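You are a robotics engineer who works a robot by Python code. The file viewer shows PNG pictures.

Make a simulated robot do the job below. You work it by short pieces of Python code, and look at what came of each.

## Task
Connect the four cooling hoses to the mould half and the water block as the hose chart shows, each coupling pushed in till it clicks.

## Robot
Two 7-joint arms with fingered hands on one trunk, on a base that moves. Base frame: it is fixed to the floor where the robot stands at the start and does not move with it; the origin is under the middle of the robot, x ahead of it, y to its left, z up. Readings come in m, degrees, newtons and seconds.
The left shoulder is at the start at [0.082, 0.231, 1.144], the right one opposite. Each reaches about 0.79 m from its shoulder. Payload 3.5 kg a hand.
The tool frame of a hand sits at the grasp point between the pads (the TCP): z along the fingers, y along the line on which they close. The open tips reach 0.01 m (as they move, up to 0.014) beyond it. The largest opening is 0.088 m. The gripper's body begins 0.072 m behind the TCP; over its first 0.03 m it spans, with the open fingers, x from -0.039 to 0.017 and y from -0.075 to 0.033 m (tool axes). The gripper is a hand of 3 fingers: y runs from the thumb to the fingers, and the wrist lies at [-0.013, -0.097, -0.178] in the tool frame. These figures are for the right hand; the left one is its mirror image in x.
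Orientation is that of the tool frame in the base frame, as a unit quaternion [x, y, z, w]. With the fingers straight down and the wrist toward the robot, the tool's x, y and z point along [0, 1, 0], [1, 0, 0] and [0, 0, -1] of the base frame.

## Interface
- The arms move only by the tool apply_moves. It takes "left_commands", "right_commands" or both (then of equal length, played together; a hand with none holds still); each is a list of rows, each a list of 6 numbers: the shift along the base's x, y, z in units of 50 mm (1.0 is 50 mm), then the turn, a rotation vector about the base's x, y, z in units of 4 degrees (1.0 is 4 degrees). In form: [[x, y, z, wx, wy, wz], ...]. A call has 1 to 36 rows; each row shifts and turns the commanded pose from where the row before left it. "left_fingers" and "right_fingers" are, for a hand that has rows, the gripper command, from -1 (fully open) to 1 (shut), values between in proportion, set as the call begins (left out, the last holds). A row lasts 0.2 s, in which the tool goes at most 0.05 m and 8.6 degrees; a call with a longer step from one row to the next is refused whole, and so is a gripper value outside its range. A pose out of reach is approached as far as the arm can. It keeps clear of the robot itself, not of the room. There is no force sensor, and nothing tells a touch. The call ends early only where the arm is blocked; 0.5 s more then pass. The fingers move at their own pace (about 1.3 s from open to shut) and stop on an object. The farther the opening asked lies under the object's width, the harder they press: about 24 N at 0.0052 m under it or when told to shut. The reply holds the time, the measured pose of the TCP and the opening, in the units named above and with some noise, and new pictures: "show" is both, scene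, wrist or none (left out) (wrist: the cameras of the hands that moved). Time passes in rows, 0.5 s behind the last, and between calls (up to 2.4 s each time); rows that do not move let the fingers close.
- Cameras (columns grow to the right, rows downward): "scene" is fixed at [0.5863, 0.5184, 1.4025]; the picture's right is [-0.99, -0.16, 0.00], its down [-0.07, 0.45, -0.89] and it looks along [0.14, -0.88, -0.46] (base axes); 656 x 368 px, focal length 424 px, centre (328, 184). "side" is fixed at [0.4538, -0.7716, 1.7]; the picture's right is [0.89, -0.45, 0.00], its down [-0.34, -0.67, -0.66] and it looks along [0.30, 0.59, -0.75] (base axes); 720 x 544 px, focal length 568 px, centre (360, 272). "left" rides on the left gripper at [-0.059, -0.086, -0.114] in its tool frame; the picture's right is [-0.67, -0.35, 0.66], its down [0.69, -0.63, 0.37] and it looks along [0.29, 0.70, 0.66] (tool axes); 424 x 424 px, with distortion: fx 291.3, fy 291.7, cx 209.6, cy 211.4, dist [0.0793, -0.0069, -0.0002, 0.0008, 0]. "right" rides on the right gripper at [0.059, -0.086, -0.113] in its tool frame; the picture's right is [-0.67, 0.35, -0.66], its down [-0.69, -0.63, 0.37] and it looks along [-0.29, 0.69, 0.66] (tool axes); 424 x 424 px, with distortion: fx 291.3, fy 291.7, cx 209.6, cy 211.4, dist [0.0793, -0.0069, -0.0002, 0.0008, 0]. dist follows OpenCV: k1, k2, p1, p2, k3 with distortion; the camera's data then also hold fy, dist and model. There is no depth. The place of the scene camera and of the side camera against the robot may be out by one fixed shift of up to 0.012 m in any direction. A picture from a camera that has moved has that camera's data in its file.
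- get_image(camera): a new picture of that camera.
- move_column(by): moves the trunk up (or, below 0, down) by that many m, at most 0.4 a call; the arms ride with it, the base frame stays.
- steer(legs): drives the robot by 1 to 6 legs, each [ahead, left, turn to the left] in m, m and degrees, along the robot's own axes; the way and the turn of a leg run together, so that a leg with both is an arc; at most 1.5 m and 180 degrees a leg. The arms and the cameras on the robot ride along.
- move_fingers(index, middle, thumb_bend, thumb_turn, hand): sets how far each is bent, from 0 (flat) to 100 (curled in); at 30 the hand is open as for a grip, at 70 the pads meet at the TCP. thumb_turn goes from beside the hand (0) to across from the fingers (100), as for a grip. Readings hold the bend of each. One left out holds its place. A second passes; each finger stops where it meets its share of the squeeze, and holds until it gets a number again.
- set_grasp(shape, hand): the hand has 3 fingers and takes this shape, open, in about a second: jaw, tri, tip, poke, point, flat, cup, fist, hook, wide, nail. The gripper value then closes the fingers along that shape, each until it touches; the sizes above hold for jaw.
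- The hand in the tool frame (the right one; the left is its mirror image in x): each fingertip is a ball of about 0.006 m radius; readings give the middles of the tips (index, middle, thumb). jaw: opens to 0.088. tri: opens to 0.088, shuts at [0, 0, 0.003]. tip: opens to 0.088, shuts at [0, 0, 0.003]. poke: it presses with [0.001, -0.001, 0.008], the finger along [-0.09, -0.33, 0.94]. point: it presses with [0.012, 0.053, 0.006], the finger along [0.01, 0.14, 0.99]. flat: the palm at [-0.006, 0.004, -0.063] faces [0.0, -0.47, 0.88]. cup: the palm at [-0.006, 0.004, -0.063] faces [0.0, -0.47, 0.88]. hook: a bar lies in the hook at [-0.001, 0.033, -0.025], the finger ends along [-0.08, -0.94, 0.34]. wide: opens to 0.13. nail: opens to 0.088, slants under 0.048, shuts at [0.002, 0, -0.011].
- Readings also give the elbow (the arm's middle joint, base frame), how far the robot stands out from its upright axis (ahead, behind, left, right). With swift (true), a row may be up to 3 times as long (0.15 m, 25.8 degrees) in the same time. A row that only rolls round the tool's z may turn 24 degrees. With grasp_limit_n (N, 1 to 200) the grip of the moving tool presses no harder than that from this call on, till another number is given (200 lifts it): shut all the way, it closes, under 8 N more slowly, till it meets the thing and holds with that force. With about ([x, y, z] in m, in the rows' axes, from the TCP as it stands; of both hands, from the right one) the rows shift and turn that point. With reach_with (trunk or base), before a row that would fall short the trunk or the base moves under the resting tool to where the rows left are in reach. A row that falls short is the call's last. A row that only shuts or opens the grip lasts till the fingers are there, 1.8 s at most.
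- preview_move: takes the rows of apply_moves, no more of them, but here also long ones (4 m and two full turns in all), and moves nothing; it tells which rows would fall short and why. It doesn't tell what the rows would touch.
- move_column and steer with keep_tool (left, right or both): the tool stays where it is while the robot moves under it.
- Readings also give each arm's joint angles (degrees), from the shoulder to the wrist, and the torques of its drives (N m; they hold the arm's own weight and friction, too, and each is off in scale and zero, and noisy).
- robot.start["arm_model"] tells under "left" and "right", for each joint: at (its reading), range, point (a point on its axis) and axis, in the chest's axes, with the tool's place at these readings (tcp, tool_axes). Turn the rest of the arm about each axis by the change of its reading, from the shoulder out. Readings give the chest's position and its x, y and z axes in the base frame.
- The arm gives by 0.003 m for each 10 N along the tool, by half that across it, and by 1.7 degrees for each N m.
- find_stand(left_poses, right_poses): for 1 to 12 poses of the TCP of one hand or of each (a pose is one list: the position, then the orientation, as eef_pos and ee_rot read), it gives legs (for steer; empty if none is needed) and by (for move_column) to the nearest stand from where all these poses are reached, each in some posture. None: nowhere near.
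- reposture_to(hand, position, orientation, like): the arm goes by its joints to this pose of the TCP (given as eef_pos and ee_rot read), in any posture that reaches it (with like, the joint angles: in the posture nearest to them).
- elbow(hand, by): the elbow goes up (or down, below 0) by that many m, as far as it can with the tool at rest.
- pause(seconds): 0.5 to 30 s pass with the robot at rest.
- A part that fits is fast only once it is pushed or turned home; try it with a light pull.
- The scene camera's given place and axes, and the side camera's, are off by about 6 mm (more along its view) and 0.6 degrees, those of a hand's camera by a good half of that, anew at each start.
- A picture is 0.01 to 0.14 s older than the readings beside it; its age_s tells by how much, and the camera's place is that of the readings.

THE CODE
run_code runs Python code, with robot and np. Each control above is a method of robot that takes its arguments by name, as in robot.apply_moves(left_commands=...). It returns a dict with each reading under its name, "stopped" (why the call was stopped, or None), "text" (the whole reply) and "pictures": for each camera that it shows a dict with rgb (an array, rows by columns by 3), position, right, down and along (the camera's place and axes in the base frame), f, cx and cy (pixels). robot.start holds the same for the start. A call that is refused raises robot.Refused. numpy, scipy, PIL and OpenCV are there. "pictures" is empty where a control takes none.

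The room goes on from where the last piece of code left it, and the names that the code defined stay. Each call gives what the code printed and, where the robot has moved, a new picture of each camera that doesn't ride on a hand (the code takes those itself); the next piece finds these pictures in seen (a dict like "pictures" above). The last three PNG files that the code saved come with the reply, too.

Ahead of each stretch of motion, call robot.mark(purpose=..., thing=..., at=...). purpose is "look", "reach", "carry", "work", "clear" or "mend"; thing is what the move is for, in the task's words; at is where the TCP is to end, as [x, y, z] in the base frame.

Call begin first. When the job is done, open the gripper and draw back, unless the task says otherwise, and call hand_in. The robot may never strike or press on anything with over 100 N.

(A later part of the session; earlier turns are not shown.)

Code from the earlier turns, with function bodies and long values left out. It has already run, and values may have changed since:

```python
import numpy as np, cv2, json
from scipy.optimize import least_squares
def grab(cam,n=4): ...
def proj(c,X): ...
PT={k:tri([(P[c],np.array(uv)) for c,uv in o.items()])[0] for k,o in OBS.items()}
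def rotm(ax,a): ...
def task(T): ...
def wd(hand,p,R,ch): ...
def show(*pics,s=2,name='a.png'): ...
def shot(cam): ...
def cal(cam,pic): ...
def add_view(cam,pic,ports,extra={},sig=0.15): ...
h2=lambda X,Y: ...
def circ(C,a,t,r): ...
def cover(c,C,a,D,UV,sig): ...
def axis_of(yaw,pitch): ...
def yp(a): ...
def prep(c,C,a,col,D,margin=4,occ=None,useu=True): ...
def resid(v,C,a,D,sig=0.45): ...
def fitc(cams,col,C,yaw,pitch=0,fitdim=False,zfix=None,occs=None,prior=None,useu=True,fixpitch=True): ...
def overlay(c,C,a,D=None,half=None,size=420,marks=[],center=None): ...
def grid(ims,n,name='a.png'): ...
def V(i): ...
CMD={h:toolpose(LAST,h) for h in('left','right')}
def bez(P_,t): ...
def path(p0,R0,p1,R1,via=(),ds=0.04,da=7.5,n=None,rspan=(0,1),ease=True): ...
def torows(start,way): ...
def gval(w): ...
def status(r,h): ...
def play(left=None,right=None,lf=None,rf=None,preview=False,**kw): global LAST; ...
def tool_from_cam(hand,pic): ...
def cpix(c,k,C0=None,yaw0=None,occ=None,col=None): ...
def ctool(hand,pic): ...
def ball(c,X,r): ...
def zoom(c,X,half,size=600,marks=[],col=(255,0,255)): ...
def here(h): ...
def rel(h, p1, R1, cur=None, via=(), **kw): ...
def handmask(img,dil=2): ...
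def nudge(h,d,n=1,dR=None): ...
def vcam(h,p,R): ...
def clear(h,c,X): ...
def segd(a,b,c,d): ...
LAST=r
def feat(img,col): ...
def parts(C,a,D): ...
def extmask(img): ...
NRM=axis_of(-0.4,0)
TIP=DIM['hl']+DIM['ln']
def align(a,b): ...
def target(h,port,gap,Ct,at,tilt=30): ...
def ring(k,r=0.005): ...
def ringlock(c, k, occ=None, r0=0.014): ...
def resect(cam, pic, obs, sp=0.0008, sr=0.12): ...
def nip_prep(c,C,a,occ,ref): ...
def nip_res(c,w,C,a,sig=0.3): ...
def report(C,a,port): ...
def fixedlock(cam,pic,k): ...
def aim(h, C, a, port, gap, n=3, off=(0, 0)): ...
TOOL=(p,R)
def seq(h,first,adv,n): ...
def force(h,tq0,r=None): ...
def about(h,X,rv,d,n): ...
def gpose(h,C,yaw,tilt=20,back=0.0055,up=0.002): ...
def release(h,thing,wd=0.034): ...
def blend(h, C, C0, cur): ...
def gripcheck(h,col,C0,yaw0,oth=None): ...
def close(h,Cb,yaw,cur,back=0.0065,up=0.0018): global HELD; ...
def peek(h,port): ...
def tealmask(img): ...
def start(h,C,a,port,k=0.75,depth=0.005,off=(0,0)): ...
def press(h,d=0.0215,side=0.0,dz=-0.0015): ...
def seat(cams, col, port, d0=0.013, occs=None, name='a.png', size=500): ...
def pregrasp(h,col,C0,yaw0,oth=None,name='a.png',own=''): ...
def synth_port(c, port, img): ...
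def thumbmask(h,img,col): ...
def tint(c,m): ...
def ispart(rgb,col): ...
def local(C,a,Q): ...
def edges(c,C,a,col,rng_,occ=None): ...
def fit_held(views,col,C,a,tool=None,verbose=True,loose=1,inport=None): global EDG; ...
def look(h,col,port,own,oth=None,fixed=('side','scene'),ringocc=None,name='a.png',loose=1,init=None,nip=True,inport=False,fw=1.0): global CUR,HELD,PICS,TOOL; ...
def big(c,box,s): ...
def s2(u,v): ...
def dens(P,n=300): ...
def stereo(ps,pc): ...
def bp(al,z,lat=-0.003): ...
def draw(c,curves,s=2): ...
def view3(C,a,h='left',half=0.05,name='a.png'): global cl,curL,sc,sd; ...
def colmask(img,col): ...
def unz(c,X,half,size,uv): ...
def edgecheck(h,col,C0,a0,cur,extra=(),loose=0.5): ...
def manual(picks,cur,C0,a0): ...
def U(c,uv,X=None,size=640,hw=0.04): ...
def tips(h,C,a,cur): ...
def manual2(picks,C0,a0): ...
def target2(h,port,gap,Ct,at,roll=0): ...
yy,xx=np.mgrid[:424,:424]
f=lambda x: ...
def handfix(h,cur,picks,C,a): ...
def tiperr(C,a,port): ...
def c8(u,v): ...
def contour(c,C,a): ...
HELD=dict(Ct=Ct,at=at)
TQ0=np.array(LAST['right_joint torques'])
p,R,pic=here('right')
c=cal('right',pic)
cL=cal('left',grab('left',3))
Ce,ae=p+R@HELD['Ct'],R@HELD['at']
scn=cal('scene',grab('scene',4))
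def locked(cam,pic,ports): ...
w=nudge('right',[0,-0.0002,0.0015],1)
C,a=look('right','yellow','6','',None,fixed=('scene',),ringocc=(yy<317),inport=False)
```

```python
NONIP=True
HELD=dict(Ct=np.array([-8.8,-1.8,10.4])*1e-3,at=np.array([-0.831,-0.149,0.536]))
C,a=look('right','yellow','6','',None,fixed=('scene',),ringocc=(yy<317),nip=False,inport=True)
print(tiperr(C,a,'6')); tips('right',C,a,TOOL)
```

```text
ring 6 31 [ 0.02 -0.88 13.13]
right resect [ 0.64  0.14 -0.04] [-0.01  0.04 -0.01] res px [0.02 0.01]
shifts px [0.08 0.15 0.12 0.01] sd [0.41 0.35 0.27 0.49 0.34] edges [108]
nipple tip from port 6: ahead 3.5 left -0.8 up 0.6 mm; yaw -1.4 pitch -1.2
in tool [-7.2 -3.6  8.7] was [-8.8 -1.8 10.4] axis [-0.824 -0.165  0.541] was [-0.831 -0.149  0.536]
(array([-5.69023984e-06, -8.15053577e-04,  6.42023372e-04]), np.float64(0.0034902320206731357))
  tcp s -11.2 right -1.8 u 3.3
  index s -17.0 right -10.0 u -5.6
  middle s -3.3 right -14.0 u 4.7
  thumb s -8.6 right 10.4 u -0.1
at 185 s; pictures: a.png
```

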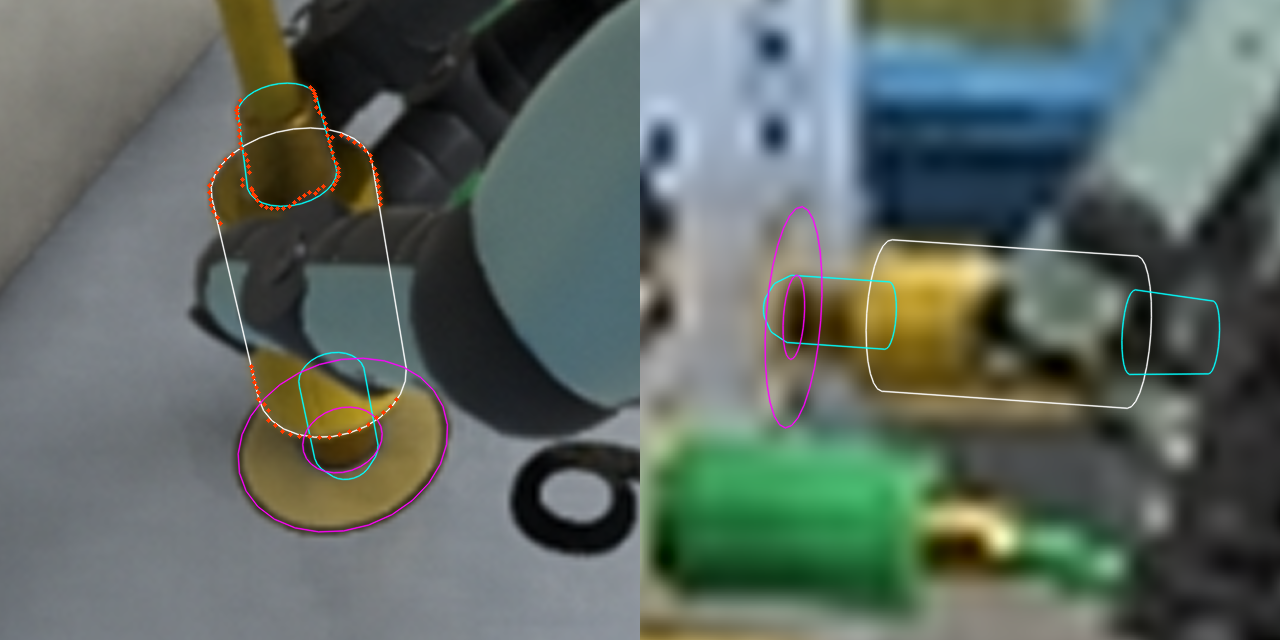

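```python
press('right',0.0192,side=-0.0007,dz=-0.003)
p,R,pic=here('right'); init=(PT['6']-NRM*0.017,NRM.copy())
C,a=look('right','yellow','6','',None,fixed=('scene',),ringocc=(yy<305),nip=False,inport=True,init=init,loose=2)
print(tiperr(C,a,'6')); tips('right',C,a,TOOL)
cL=cal('left',grab('left',3))
grid([zoom(c,PT['6']-0.012*NRM,0.035*c['f']/np.linalg.norm(PT['6']-c['position']),640,marks=[ring('6',0.009)]) for c in (PICS[0],cL,PICS[1])],3,'b.png')
```

```text
right t 187.0 pos [ 0.8371 -0.4766  0.9215] err mm [-12.2   2.8   3.6] deg [-0.05  0.41  0.53] w 0.0046 stop None
   q [85.2, 53.8, -75.5, 69.0, 137.4, -52.3, -78.6] tq [21.76, 9.42, 9.68, -9.52, -2.4, 3.96, -1.09] elbow [0.5166, -0.7106, 1.1226] tips [[0.0059, 0.0109, 0.003], [-0.0091, 0.0107, 0.0041], [0.0051, -0.0098, 0.0029]]
force by hand [34.4 -1.5 -0.9] res [ 0.33  1.07 -0.51  0.41  0.03  0.1  -0.01]
ring 6 37 [-1.2  -0.16 13.11]
right resect [ 0.51 -0.64  0.21] [ 0.04  0.03 -0.01] res px [ 0.02 -0.02]
shifts px [ 0.23 -0.01  0.04  0.09] sd [0.56 0.55 0.44 0.77 0.68] edges [47]
nipple tip from port 6: ahead 3.7 left 2.9 up 0.8 mm; yaw 14.2 pitch -6.6
in tool [-2.8 -6.8  4.8] was [-7.2 -3.6  8.7] axis [-0.784  0.096  0.613] was [-0.824 -0.165  0.541]
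(array([2.01635210e-05, 2.88816471e-03, 8.29829190e-04]), np.float64(0.003701066579308195))
  tcp s -4.5 right -7.3 u 2.1
  index s -6.2 right -18.4 u -4.0
  middle s 6.2 right -17.0 u 4.4
  thumb s -7.6 right 2.3 u -3.3
at 187 s; pictures: scene, side, a.png, b.png
```

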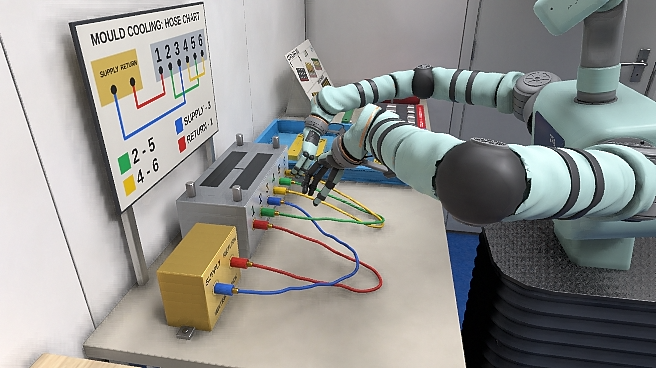

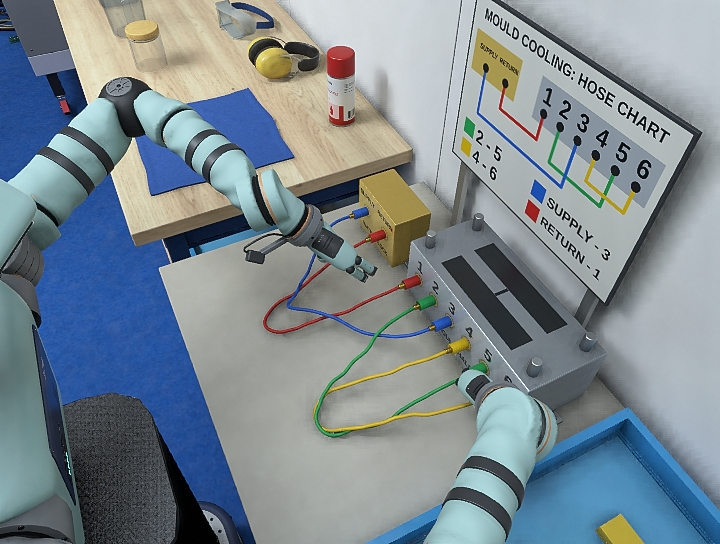

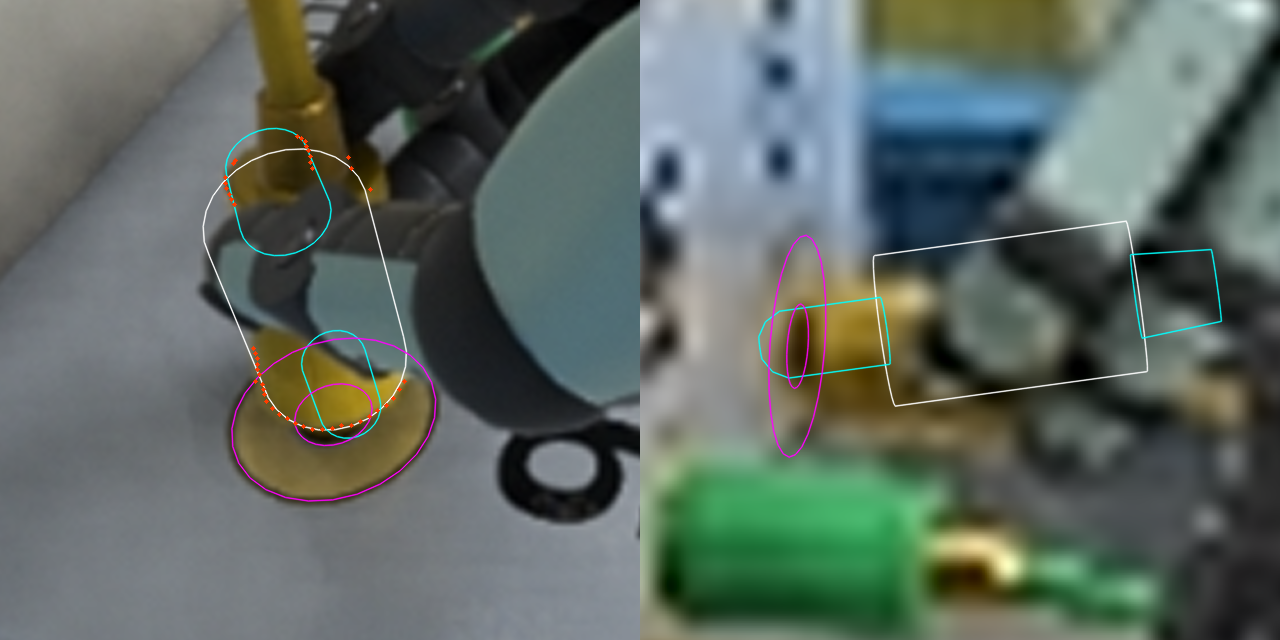

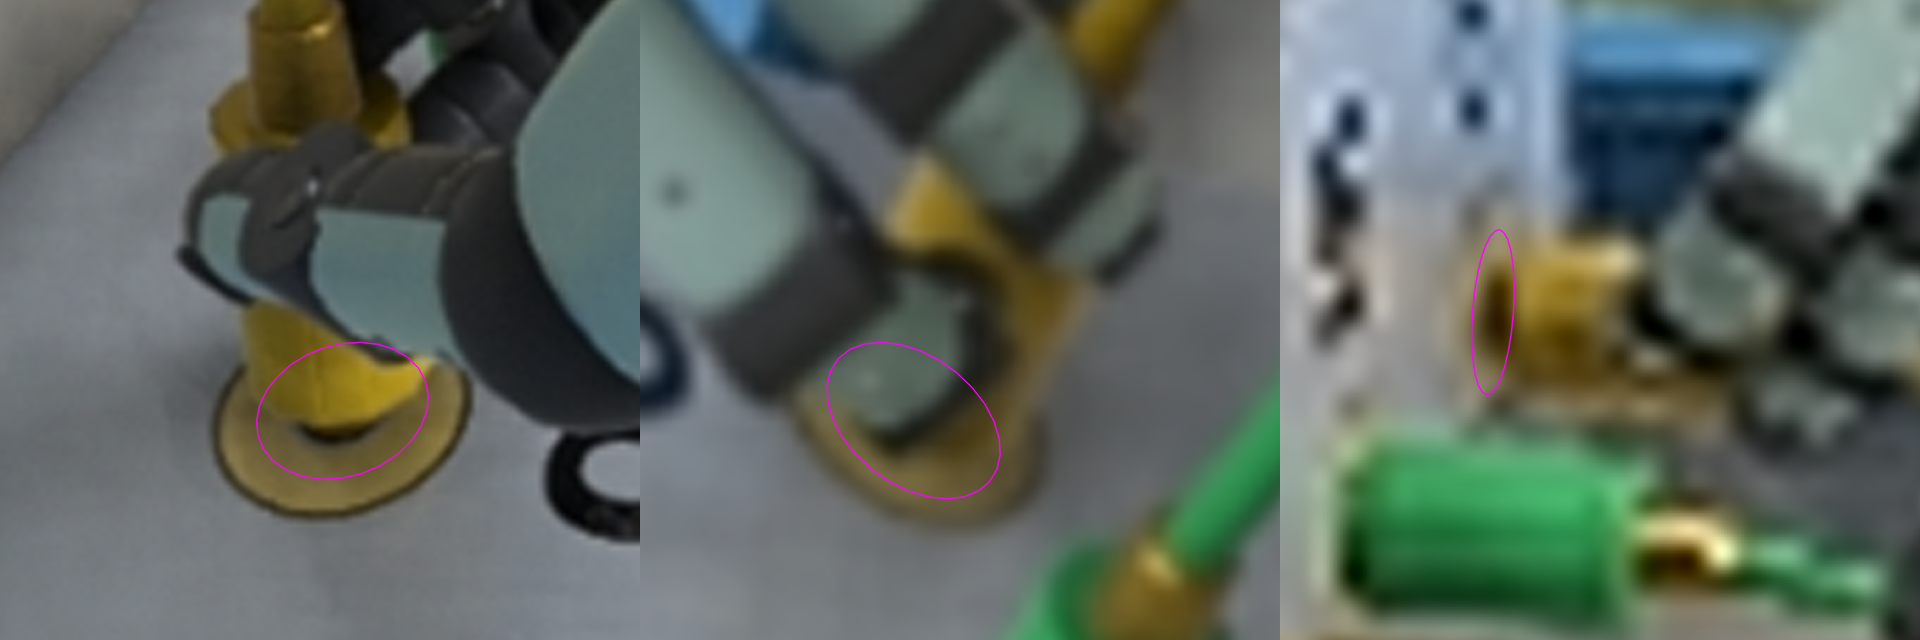

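```python
init=(PT['6']-NRM*(0.015+0.0055),axis_of(-0.4,-3))
HELD=dict(Ct=np.array([-7,-2,10.])*1e-3,at=np.array([-0.83,-0.13,0.54]))
C,a=look('right','yellow','6','',None,fixed=('scene',),ringocc=(yy<305),nip=False,inport=True,init=init,loose=1)
print(tiperr(C,a,'6')); tips('right',C,a,TOOL)
cO=PICS[0]; C0=PT['6']-0.02*NRM
ax=[(PT['6']-s*NRM)[None] for s in (0,0.005,0.035,0.0445)]
grid([zoom(c,C0,0.04*c['f']/np.linalg.norm(C0-c['position']),900,marks=ax) for c in (cO,PICS[1])],2,'b.png')
```

```text
ring 6 37 [-1.2  -0.16 13.11]
right resect [ 0.51 -0.64  0.21] [ 0.04  0.03 -0.01] res px [ 0.02 -0.02]
shifts px [0.23 0.06 0.09 0.18] sd [0.53 0.44 0.38 0.54 0.4 ] edges [75]
nipple tip from port 6: ahead 7.3 left 0.2 up 3.1 mm; yaw 0.3 pitch 3.9
in tool [-3.8 -2.7  9.2] was [-7. -2. 10.] axis [-0.876 -0.149  0.458] was [-0.83 -0.13  0.54]
(array([1.67072407e-06, 2.39309707e-04, 3.06019745e-03]), np.float64(0.007267498496669174))
  tcp s -8.0 right -1.5 u 6.4
  index s -13.4 right -11.7 u 1.0
  middle s 0.3 right -13.6 u 6.9
  thumb s -9.7 right 8.6 u 1.5
at 187 s; pictures: a.png, b.png
```

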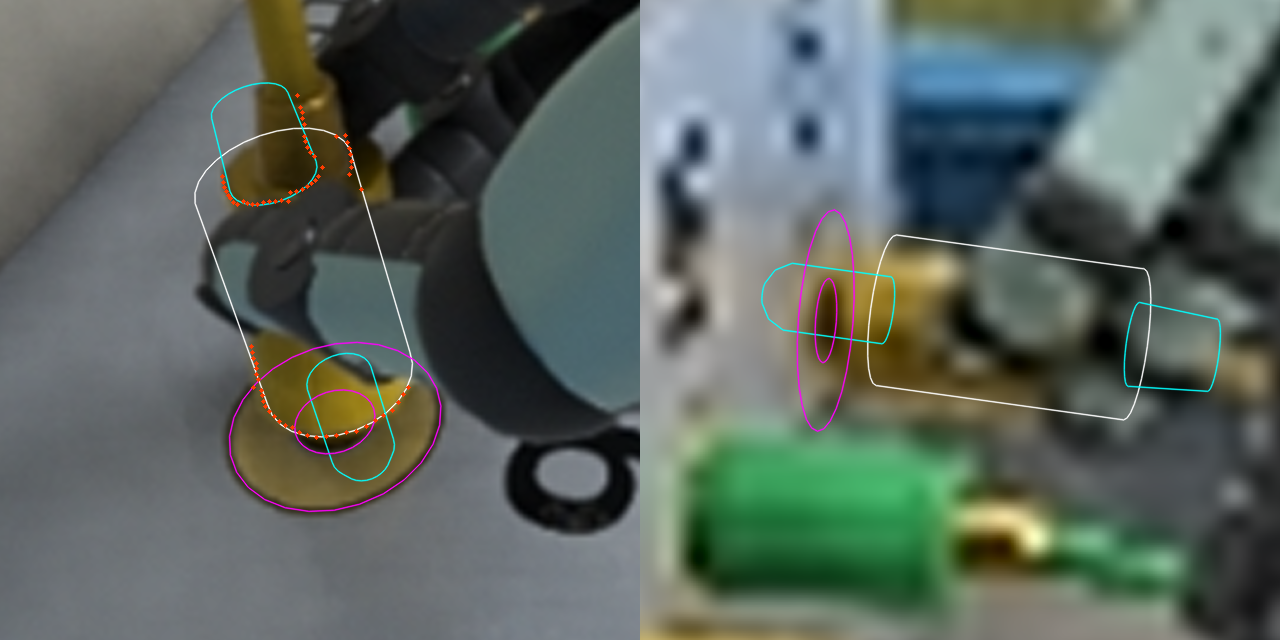

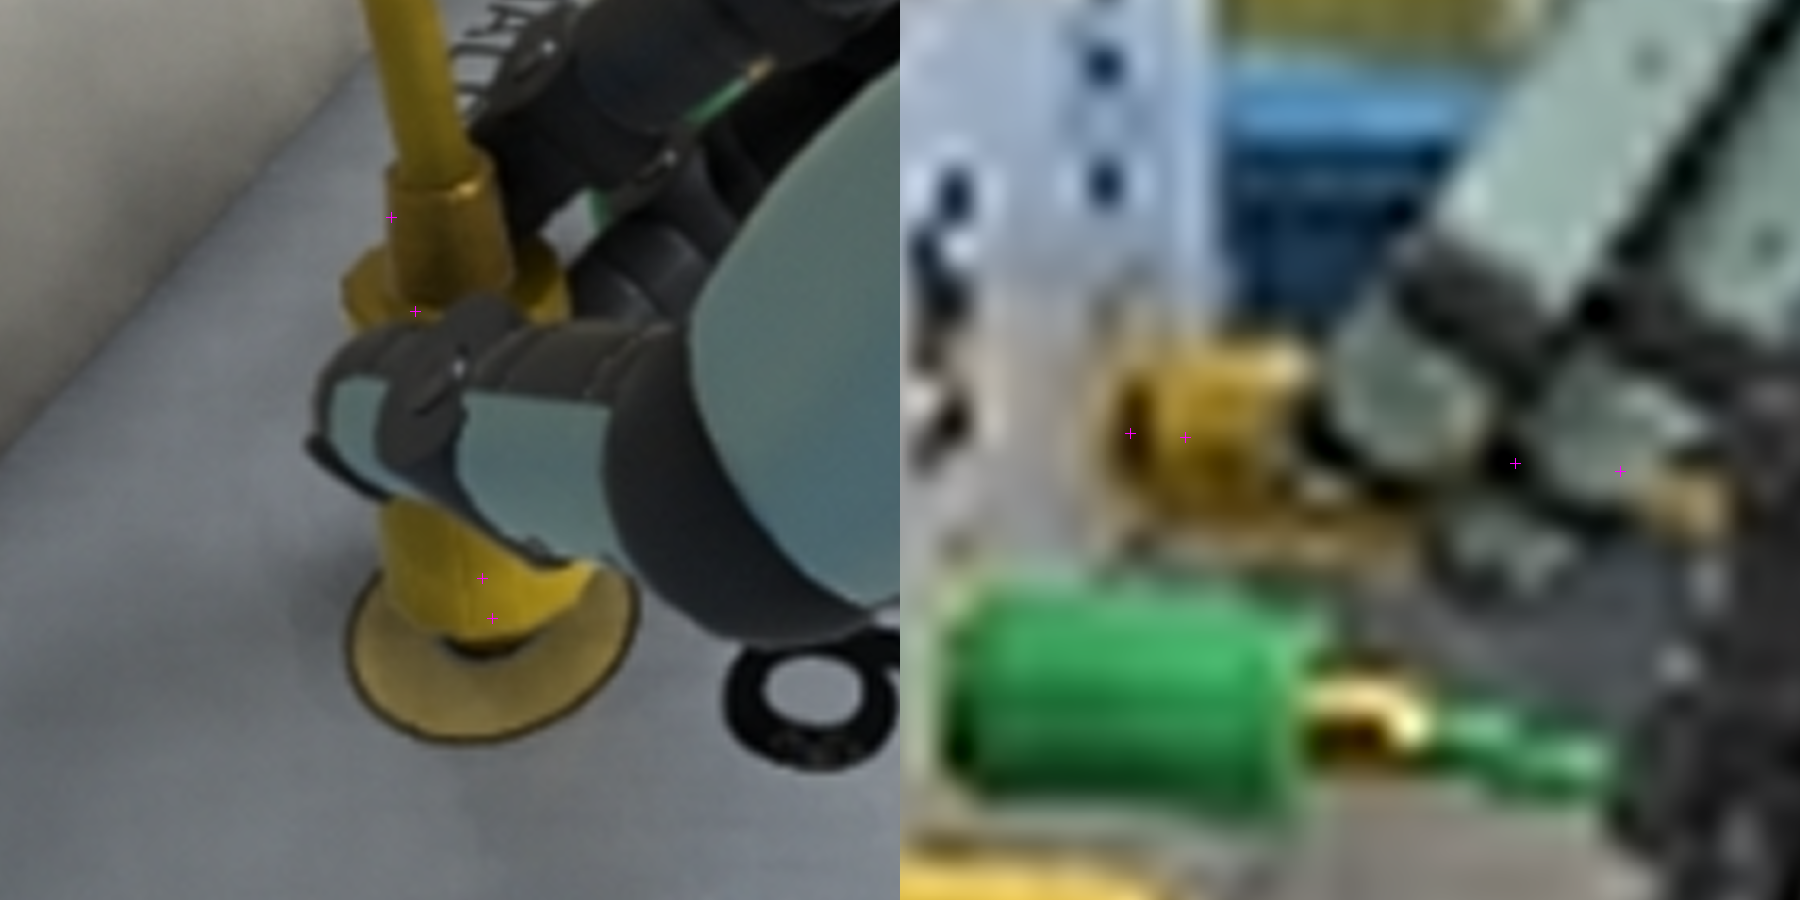

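```python
cS=PICS[1]
def UU(c,uv): return unz(c,C0,0.04*c['f']/np.linalg.norm(C0-c['position']),900,uv)
def portfit(picks,d0=9):
    def un(x):
        a=axis_of(x[1],x[2]); piv=PT['6']+NRM*0.002+np.array([0,x[3],x[4]])/1e3; return piv+a*(x[0]/1e3-0.002-TIP),a
    def f(x):
        C,a=un(x); return np.concatenate([(proj(c,C+s*a)[0]-u)*w for c,s,u,w in picks]+[x[3:]/0.4])
    s=least_squares(f,[d0,0,0,0,0]); J=s.jac; print('depth,yaw,pitch,dy,dz',s.x.round(1),'sd',np.sqrt(np.diag(np.linalg.inv(J.T@J))).round(1),'res',s.fun.round(1)); return un(s.x)
picks=[(cO,-0.015,UU(cO,(455,284)),1.5),(cO,-0.0245,UU(cO,(440,167)),1.5),(cO,0.015,UU(cO,(487,566)),1.2),(cS,-0.0255,UU(cS,(790,500)),[0.2,2]),(cS,0.015,UU(cS,(275,440)),1)]
C,a=portfit(picks); tips('right',C,a,TOOL)
cL=locked('left',grab('left',3),'6')
grid([overlay(c,C,a,size=640,marks=[ring('6',0.01317)],center=C0,half=0.04*c['f']/np.linalg.norm(C0-c['position'])) for c in (cO,cL,cS)],3)
```

```text
depth,yaw,pitch,dy,dz [ 9.7 -9.  -1.2  0.  -0. ] sd [0.6 1.3 0.9 0.4 0.3] res [-0.4 -2.1  0.3  1.6  0.2  0.6 -0.5 -0.3  0.2  0.   0.  -0.1]
  tcp s -10.8 right 3.3 u 6.2
  index s -17.2 right -6.0 u 0.2
  middle s -4.6 right -9.9 u 7.4
  thumb s -10.5 right 13.6 u 1.2
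ring 6 32 [-1.08  0.13 13.14]
left ring shift [-0.23 -0.72]
at 187 s; pictures: a.png
```

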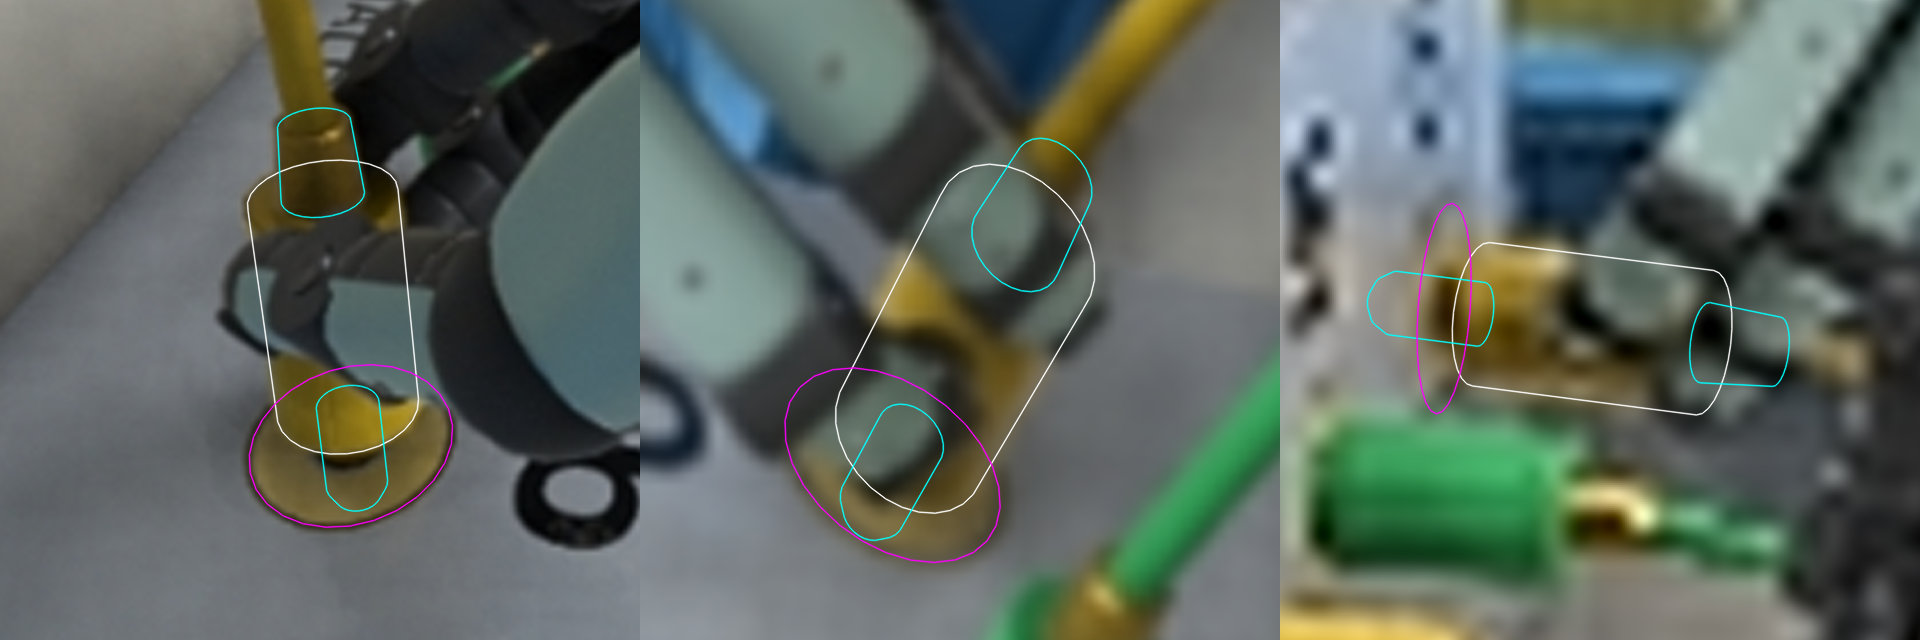

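```python
ai=axis_of(-4,-5); Ci=PT['6']+NRM*0.002+ai*(0.009-0.002-TIP)
p,R,pic=here('right'); HELD=dict(Ct=R.T@(Ci-p),at=R.T@ai)
C,a=look('right','yellow','6','','6',fixed=(),ringocc=(yy<305),nip=False,inport=True,init=(Ci,ai),loose=2)
print(tiperr(C,a,'6')); tips('right',C,a,TOOL)
grid([zoom(PICS[1],C0,0.04*PICS[1]['f']/np.linalg.norm(C0-PICS[1]['position']),900,marks=ax),overlay(cS,C,a,size=900,marks=[ring('6',0.01317)],center=C0,half=0.04*cS['f']/np.linalg.norm(C0-cS['position']))],2,'b.png')
```

```text
ring 6 37 [-1.2  -0.16 13.11]
right resect [ 0.51 -0.64  0.21] [ 0.05  0.03 -0.01] res px [ 0.02 -0.02]
ring 6 30 [-1.05  0.13 13.14]
left ring shift [-0.23 -0.7 ]
shifts px [-0.01 -0.04 -0.07  0.11] sd [0.25 0.21 0.19 0.43 0.29] edges [113, 28]
nipple tip from port 6: ahead 8.7 left -1.7 up 0.8 mm; yaw -8.0 pitch -0.9
in tool [-5.7 -0.6 10. ] was [-6.  -1.7  9.4] axis [-0.806 -0.289  0.517] was [-0.783 -0.213  0.585]
(array([-1.15854578e-05, -1.65946763e-03,  7.93810297e-04]), np.float64(0.00872175356605445))
  tcp s -10.0 right 2.3 u 5.4
  index s -16.3 right -7.0 u -0.5
  middle s -3.6 right -10.8 u 6.6
  thumb s -9.7 right 12.6 u 0.4
at 187 s; pictures: a.png, b.png
```

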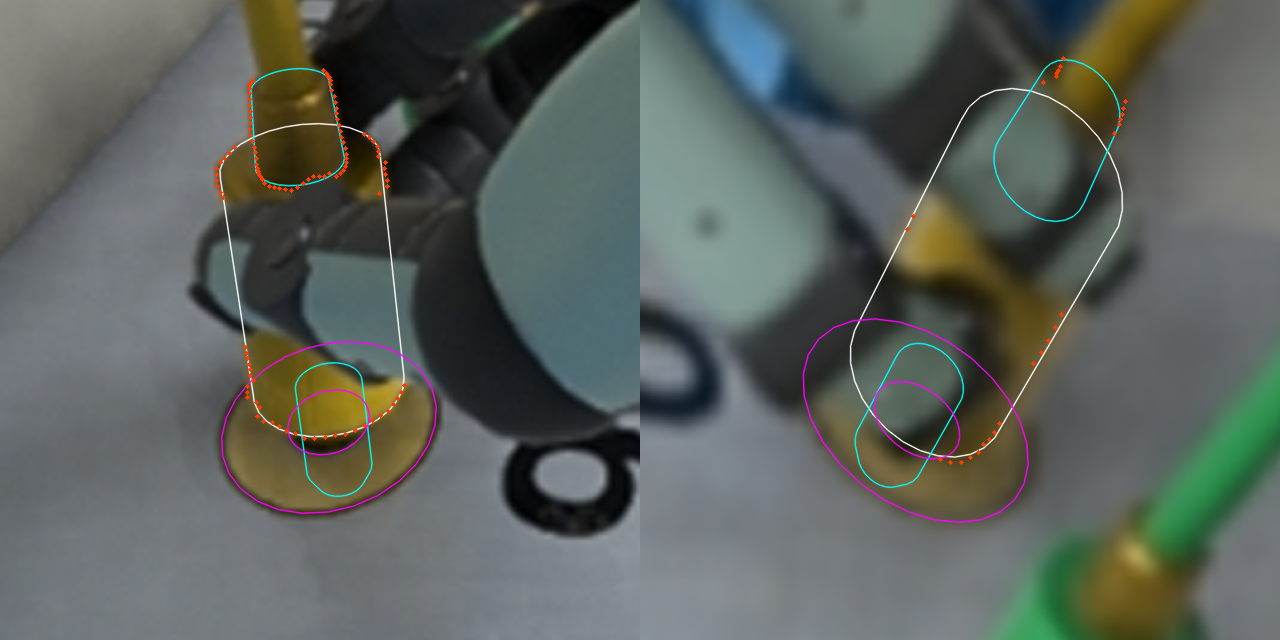

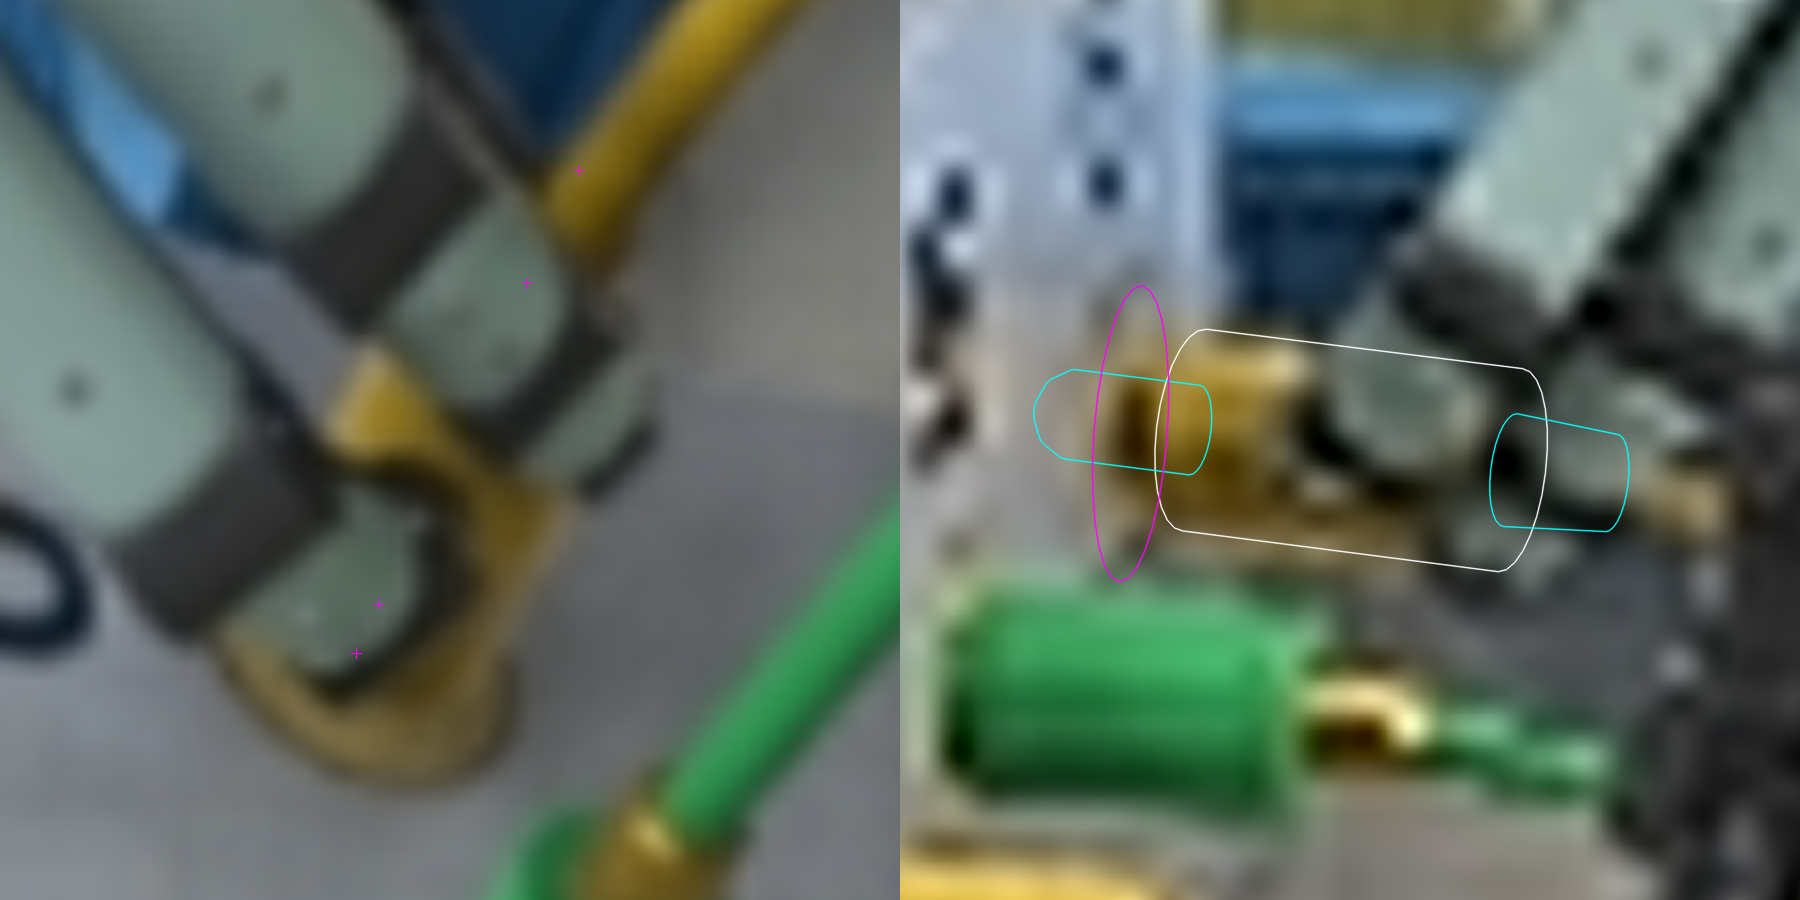

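```python
d=-NRM*0.004+np.array([0,-0.0038,0.001])
robot.mark(purpose='mend',thing='straighten the cocked yellow coupling in port 6',at=[float(v) for v in CMD['right'][0]+d])
play(right=nudge('right',d,3)); force('right',TQ0)
def chk(depth,yaw,pitch):
    global HELD
    ai=axis_of(yaw,pitch); Ci=PT['6']+NRM*0.002+ai*(depth-0.002-TIP)
    p,R,pic=here('right'); HELD=dict(Ct=R.T@(Ci-p),at=R.T@ai)
    C,a=look('right','yellow','6','','6',fixed=(),ringocc=(yy<305),nip=False,inport=True,init=(Ci,ai),loose=2)
    tips('right',C,a,TOOL); cS=fixedlock('scene',grab('scene',4),'6')
    grid([zoom(c,PT['6']-0.015*NRM,0.038*c['f']/np.linalg.norm(PT['6']-c['position']),640,marks=[ring('6',0.009)]) for c in (PICS[0],PICS[1],cS)],3,'b.png'); return C,a
C,a=chk(0.012,-3,0)
```

```text
right t 187.9 pos [ 0.8402 -0.4803  0.9197] err mm [-5.1  2.9  0.8] deg [0.06 0.27 0.56] w 0.0046 stop None
   q [84.9, 54.4, -75.1, 69.4, 137.4, -52.2, -79.0] tq [19.53, 9.02, 6.42, -5.62, -1.57, 2.12, -0.5] elbow [0.5146, -0.7125, 1.1176] tips [[0.0064, 0.0119, 0.0045], [-0.01, 0.0111, 0.0051], [0.0028, -0.0087, 0.003]]
force by hand [18.6 -2.9 -1.6] res [-0.97  0.02  0.28  0.03  0.11 -0.08 -0.12]
ring 6 22 [ 0.56 -1.52 13.17]
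right resect [ 0.95  0.52 -0.13] [-0.04  0.06 -0.02] res px [0.03 0.02]
ring 6 36 [-0.37 -0.13 13.21]
left ring shift [ 0.05 -0.22]
shifts px [ 0.02 -0.05 -0.07  0.07] sd [0.26 0.21 0.19 0.48 0.35] edges [104, 26]
nipple tip from port 6: ahead 14.1 left -0.6 up 0.5 mm; yaw -3.5 pitch 0.4
in tool [-7.8 -0.6  9.2] was [-5.8 -0.6  8.4] axis [-0.835 -0.212  0.508] was [-0.834 -0.196  0.516]
  tcp s -11.3 right 1.8 u 3.9
  index s -16.9 right -9.1 u -3.4
  middle s -2.7 right -11.4 u 4.6
  thumb s -10.3 right 10.5 u -0.0
at 188 s; pictures: scene, side, a.png, b.png
```

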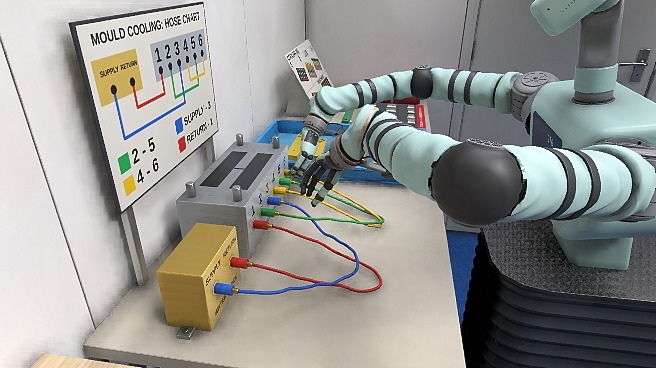

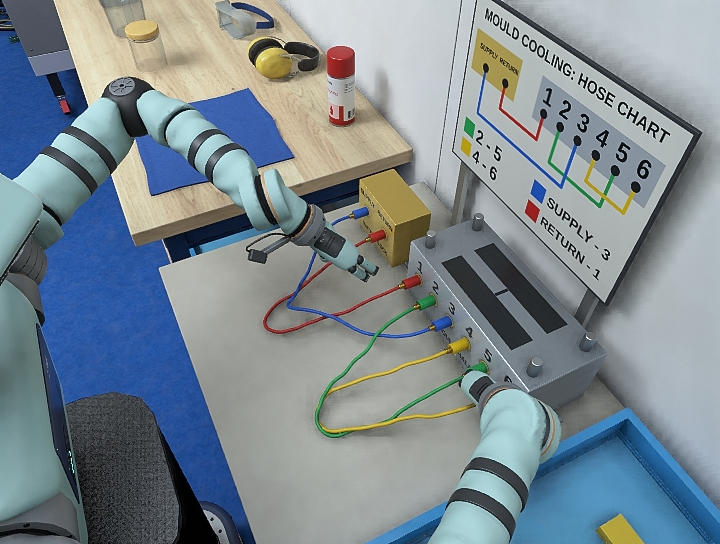

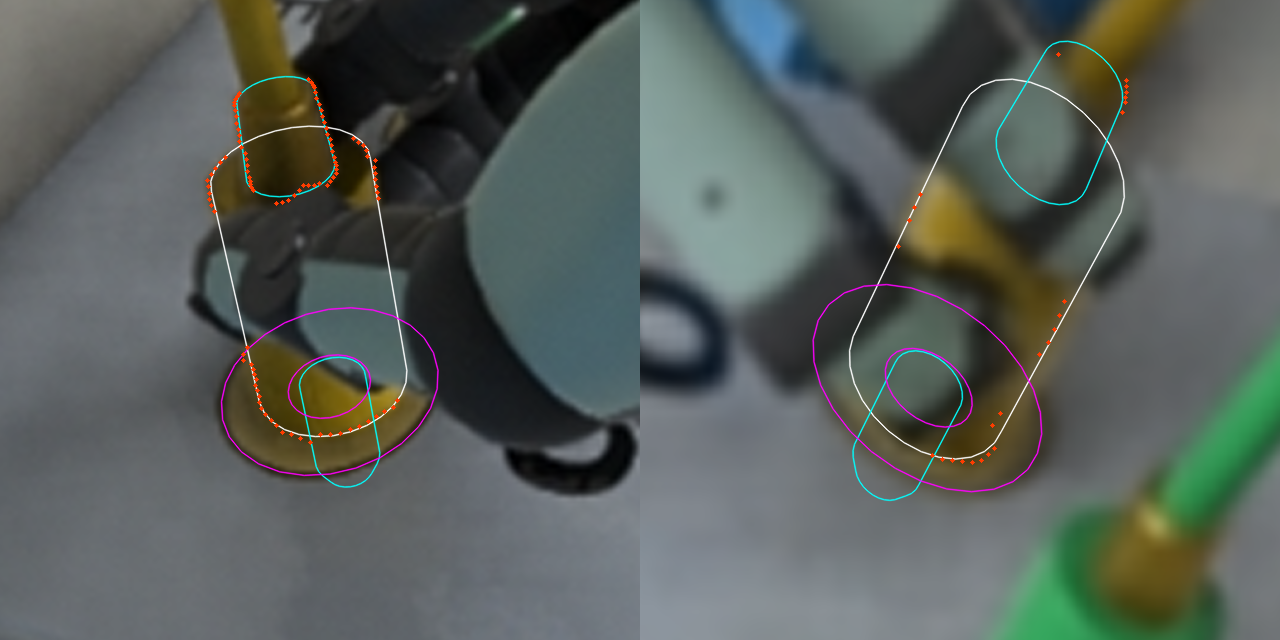

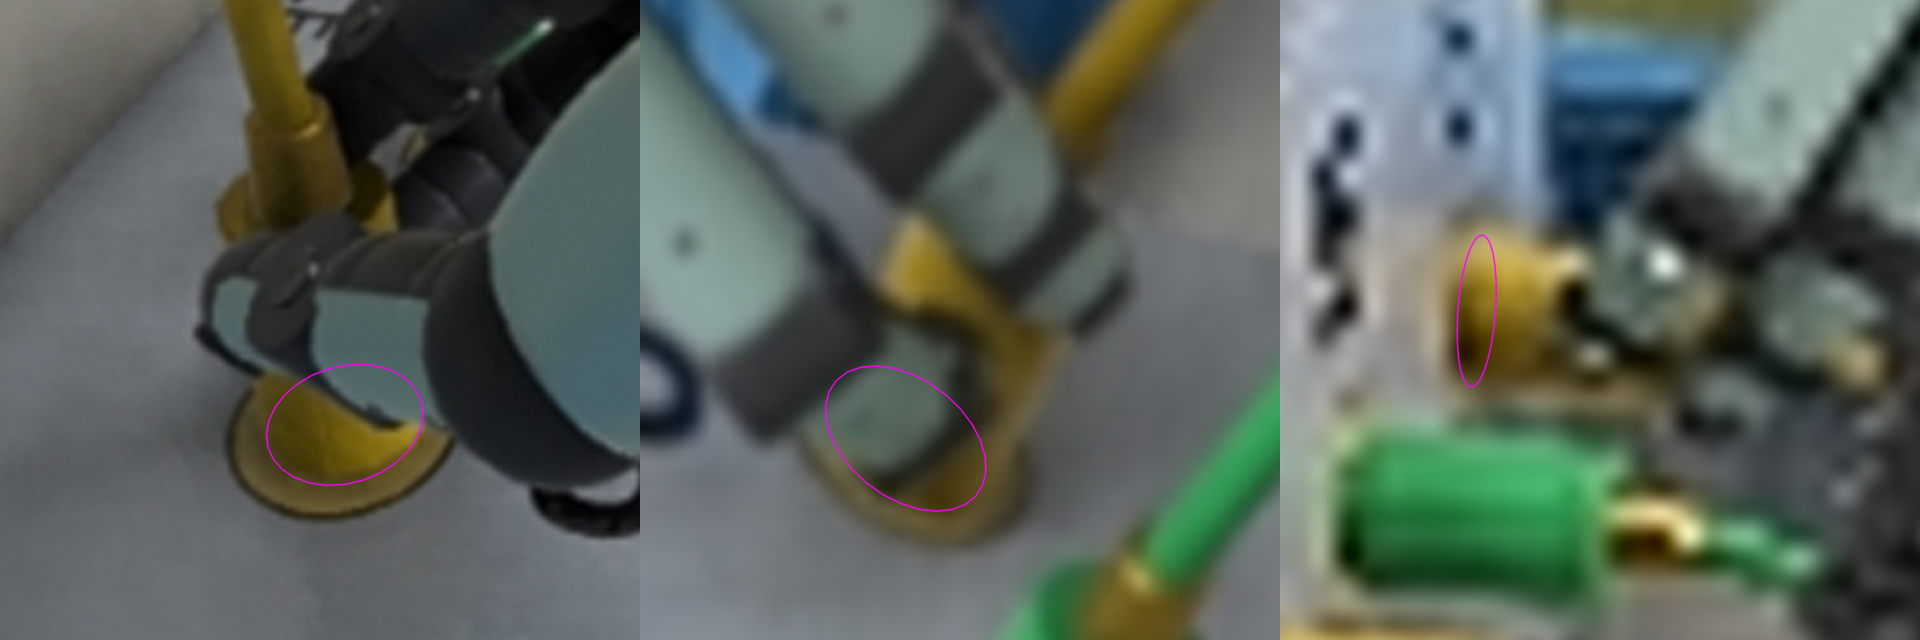

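```python
d=-NRM*0.0105+np.array([0,0.002,0.0012])
robot.mark(purpose='work',thing='yellow hose coupling in port 6: light pull check',at=[float(v) for v in CMD['right'][0]+d])
play(right=nudge('right',d,4)); force('right',TQ0)
C,a=chk(0.014,-1,0)
```

```text
right t 189.1 pos [ 0.8389 -0.4798  0.9206] err mm [4.1 1.3 0.5] deg [ 0.06 -0.17 -0.16] w 0.0037 stop None
   q [85.0, 56.3, -75.6, 73.3, 135.0, -49.5, -77.1] tq [15.79, 5.04, 4.53, 2.07, 0.58, -0.46, 0.23] elbow [0.5101, -0.7201, 1.1204] tips [[0.0052, 0.0111, 0.0037], [-0.01, 0.0111, 0.0051], [0.0005, -0.0106, 0.0031]]
force by hand [-6.6 -0.1  0.4] res [-0.13 -0.62  0.2  -0.36  0.2  -0.12 -0.08]
ring 6 29 [-0.29 -0.43 13.16]
right resect [ 0.41 -0.1   0.04] [ 0.01  0.03 -0.01] res px [ 0.01 -0.  ]
ring 6 27 [-1.1   0.35 13.18]
left ring shift [-0.4  -0.78]
shifts px [-0.08 -0.09 -0.73  0.07] sd [0.27 0.22 0.23 0.49 0.34] edges [106, 30]
nipple tip from port 6: ahead 14.3 left -0.8 up 0.9 mm; yaw -3.5 pitch 0.4
in tool [-9.5  0.  11.4] was [-8.7 -0.8 11.7] axis [-0.832 -0.202  0.517] was [-0.836 -0.151  0.527]
  tcp s -13.8 right 2.8 u 4.7
  index s -18.4 right -7.5 u -1.3
  middle s -5.0 right -10.3 u 5.5
  thumb s -10.4 right 13.0 u 1.9
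at 189 s; pictures: scene, side, a.png, b.png
```

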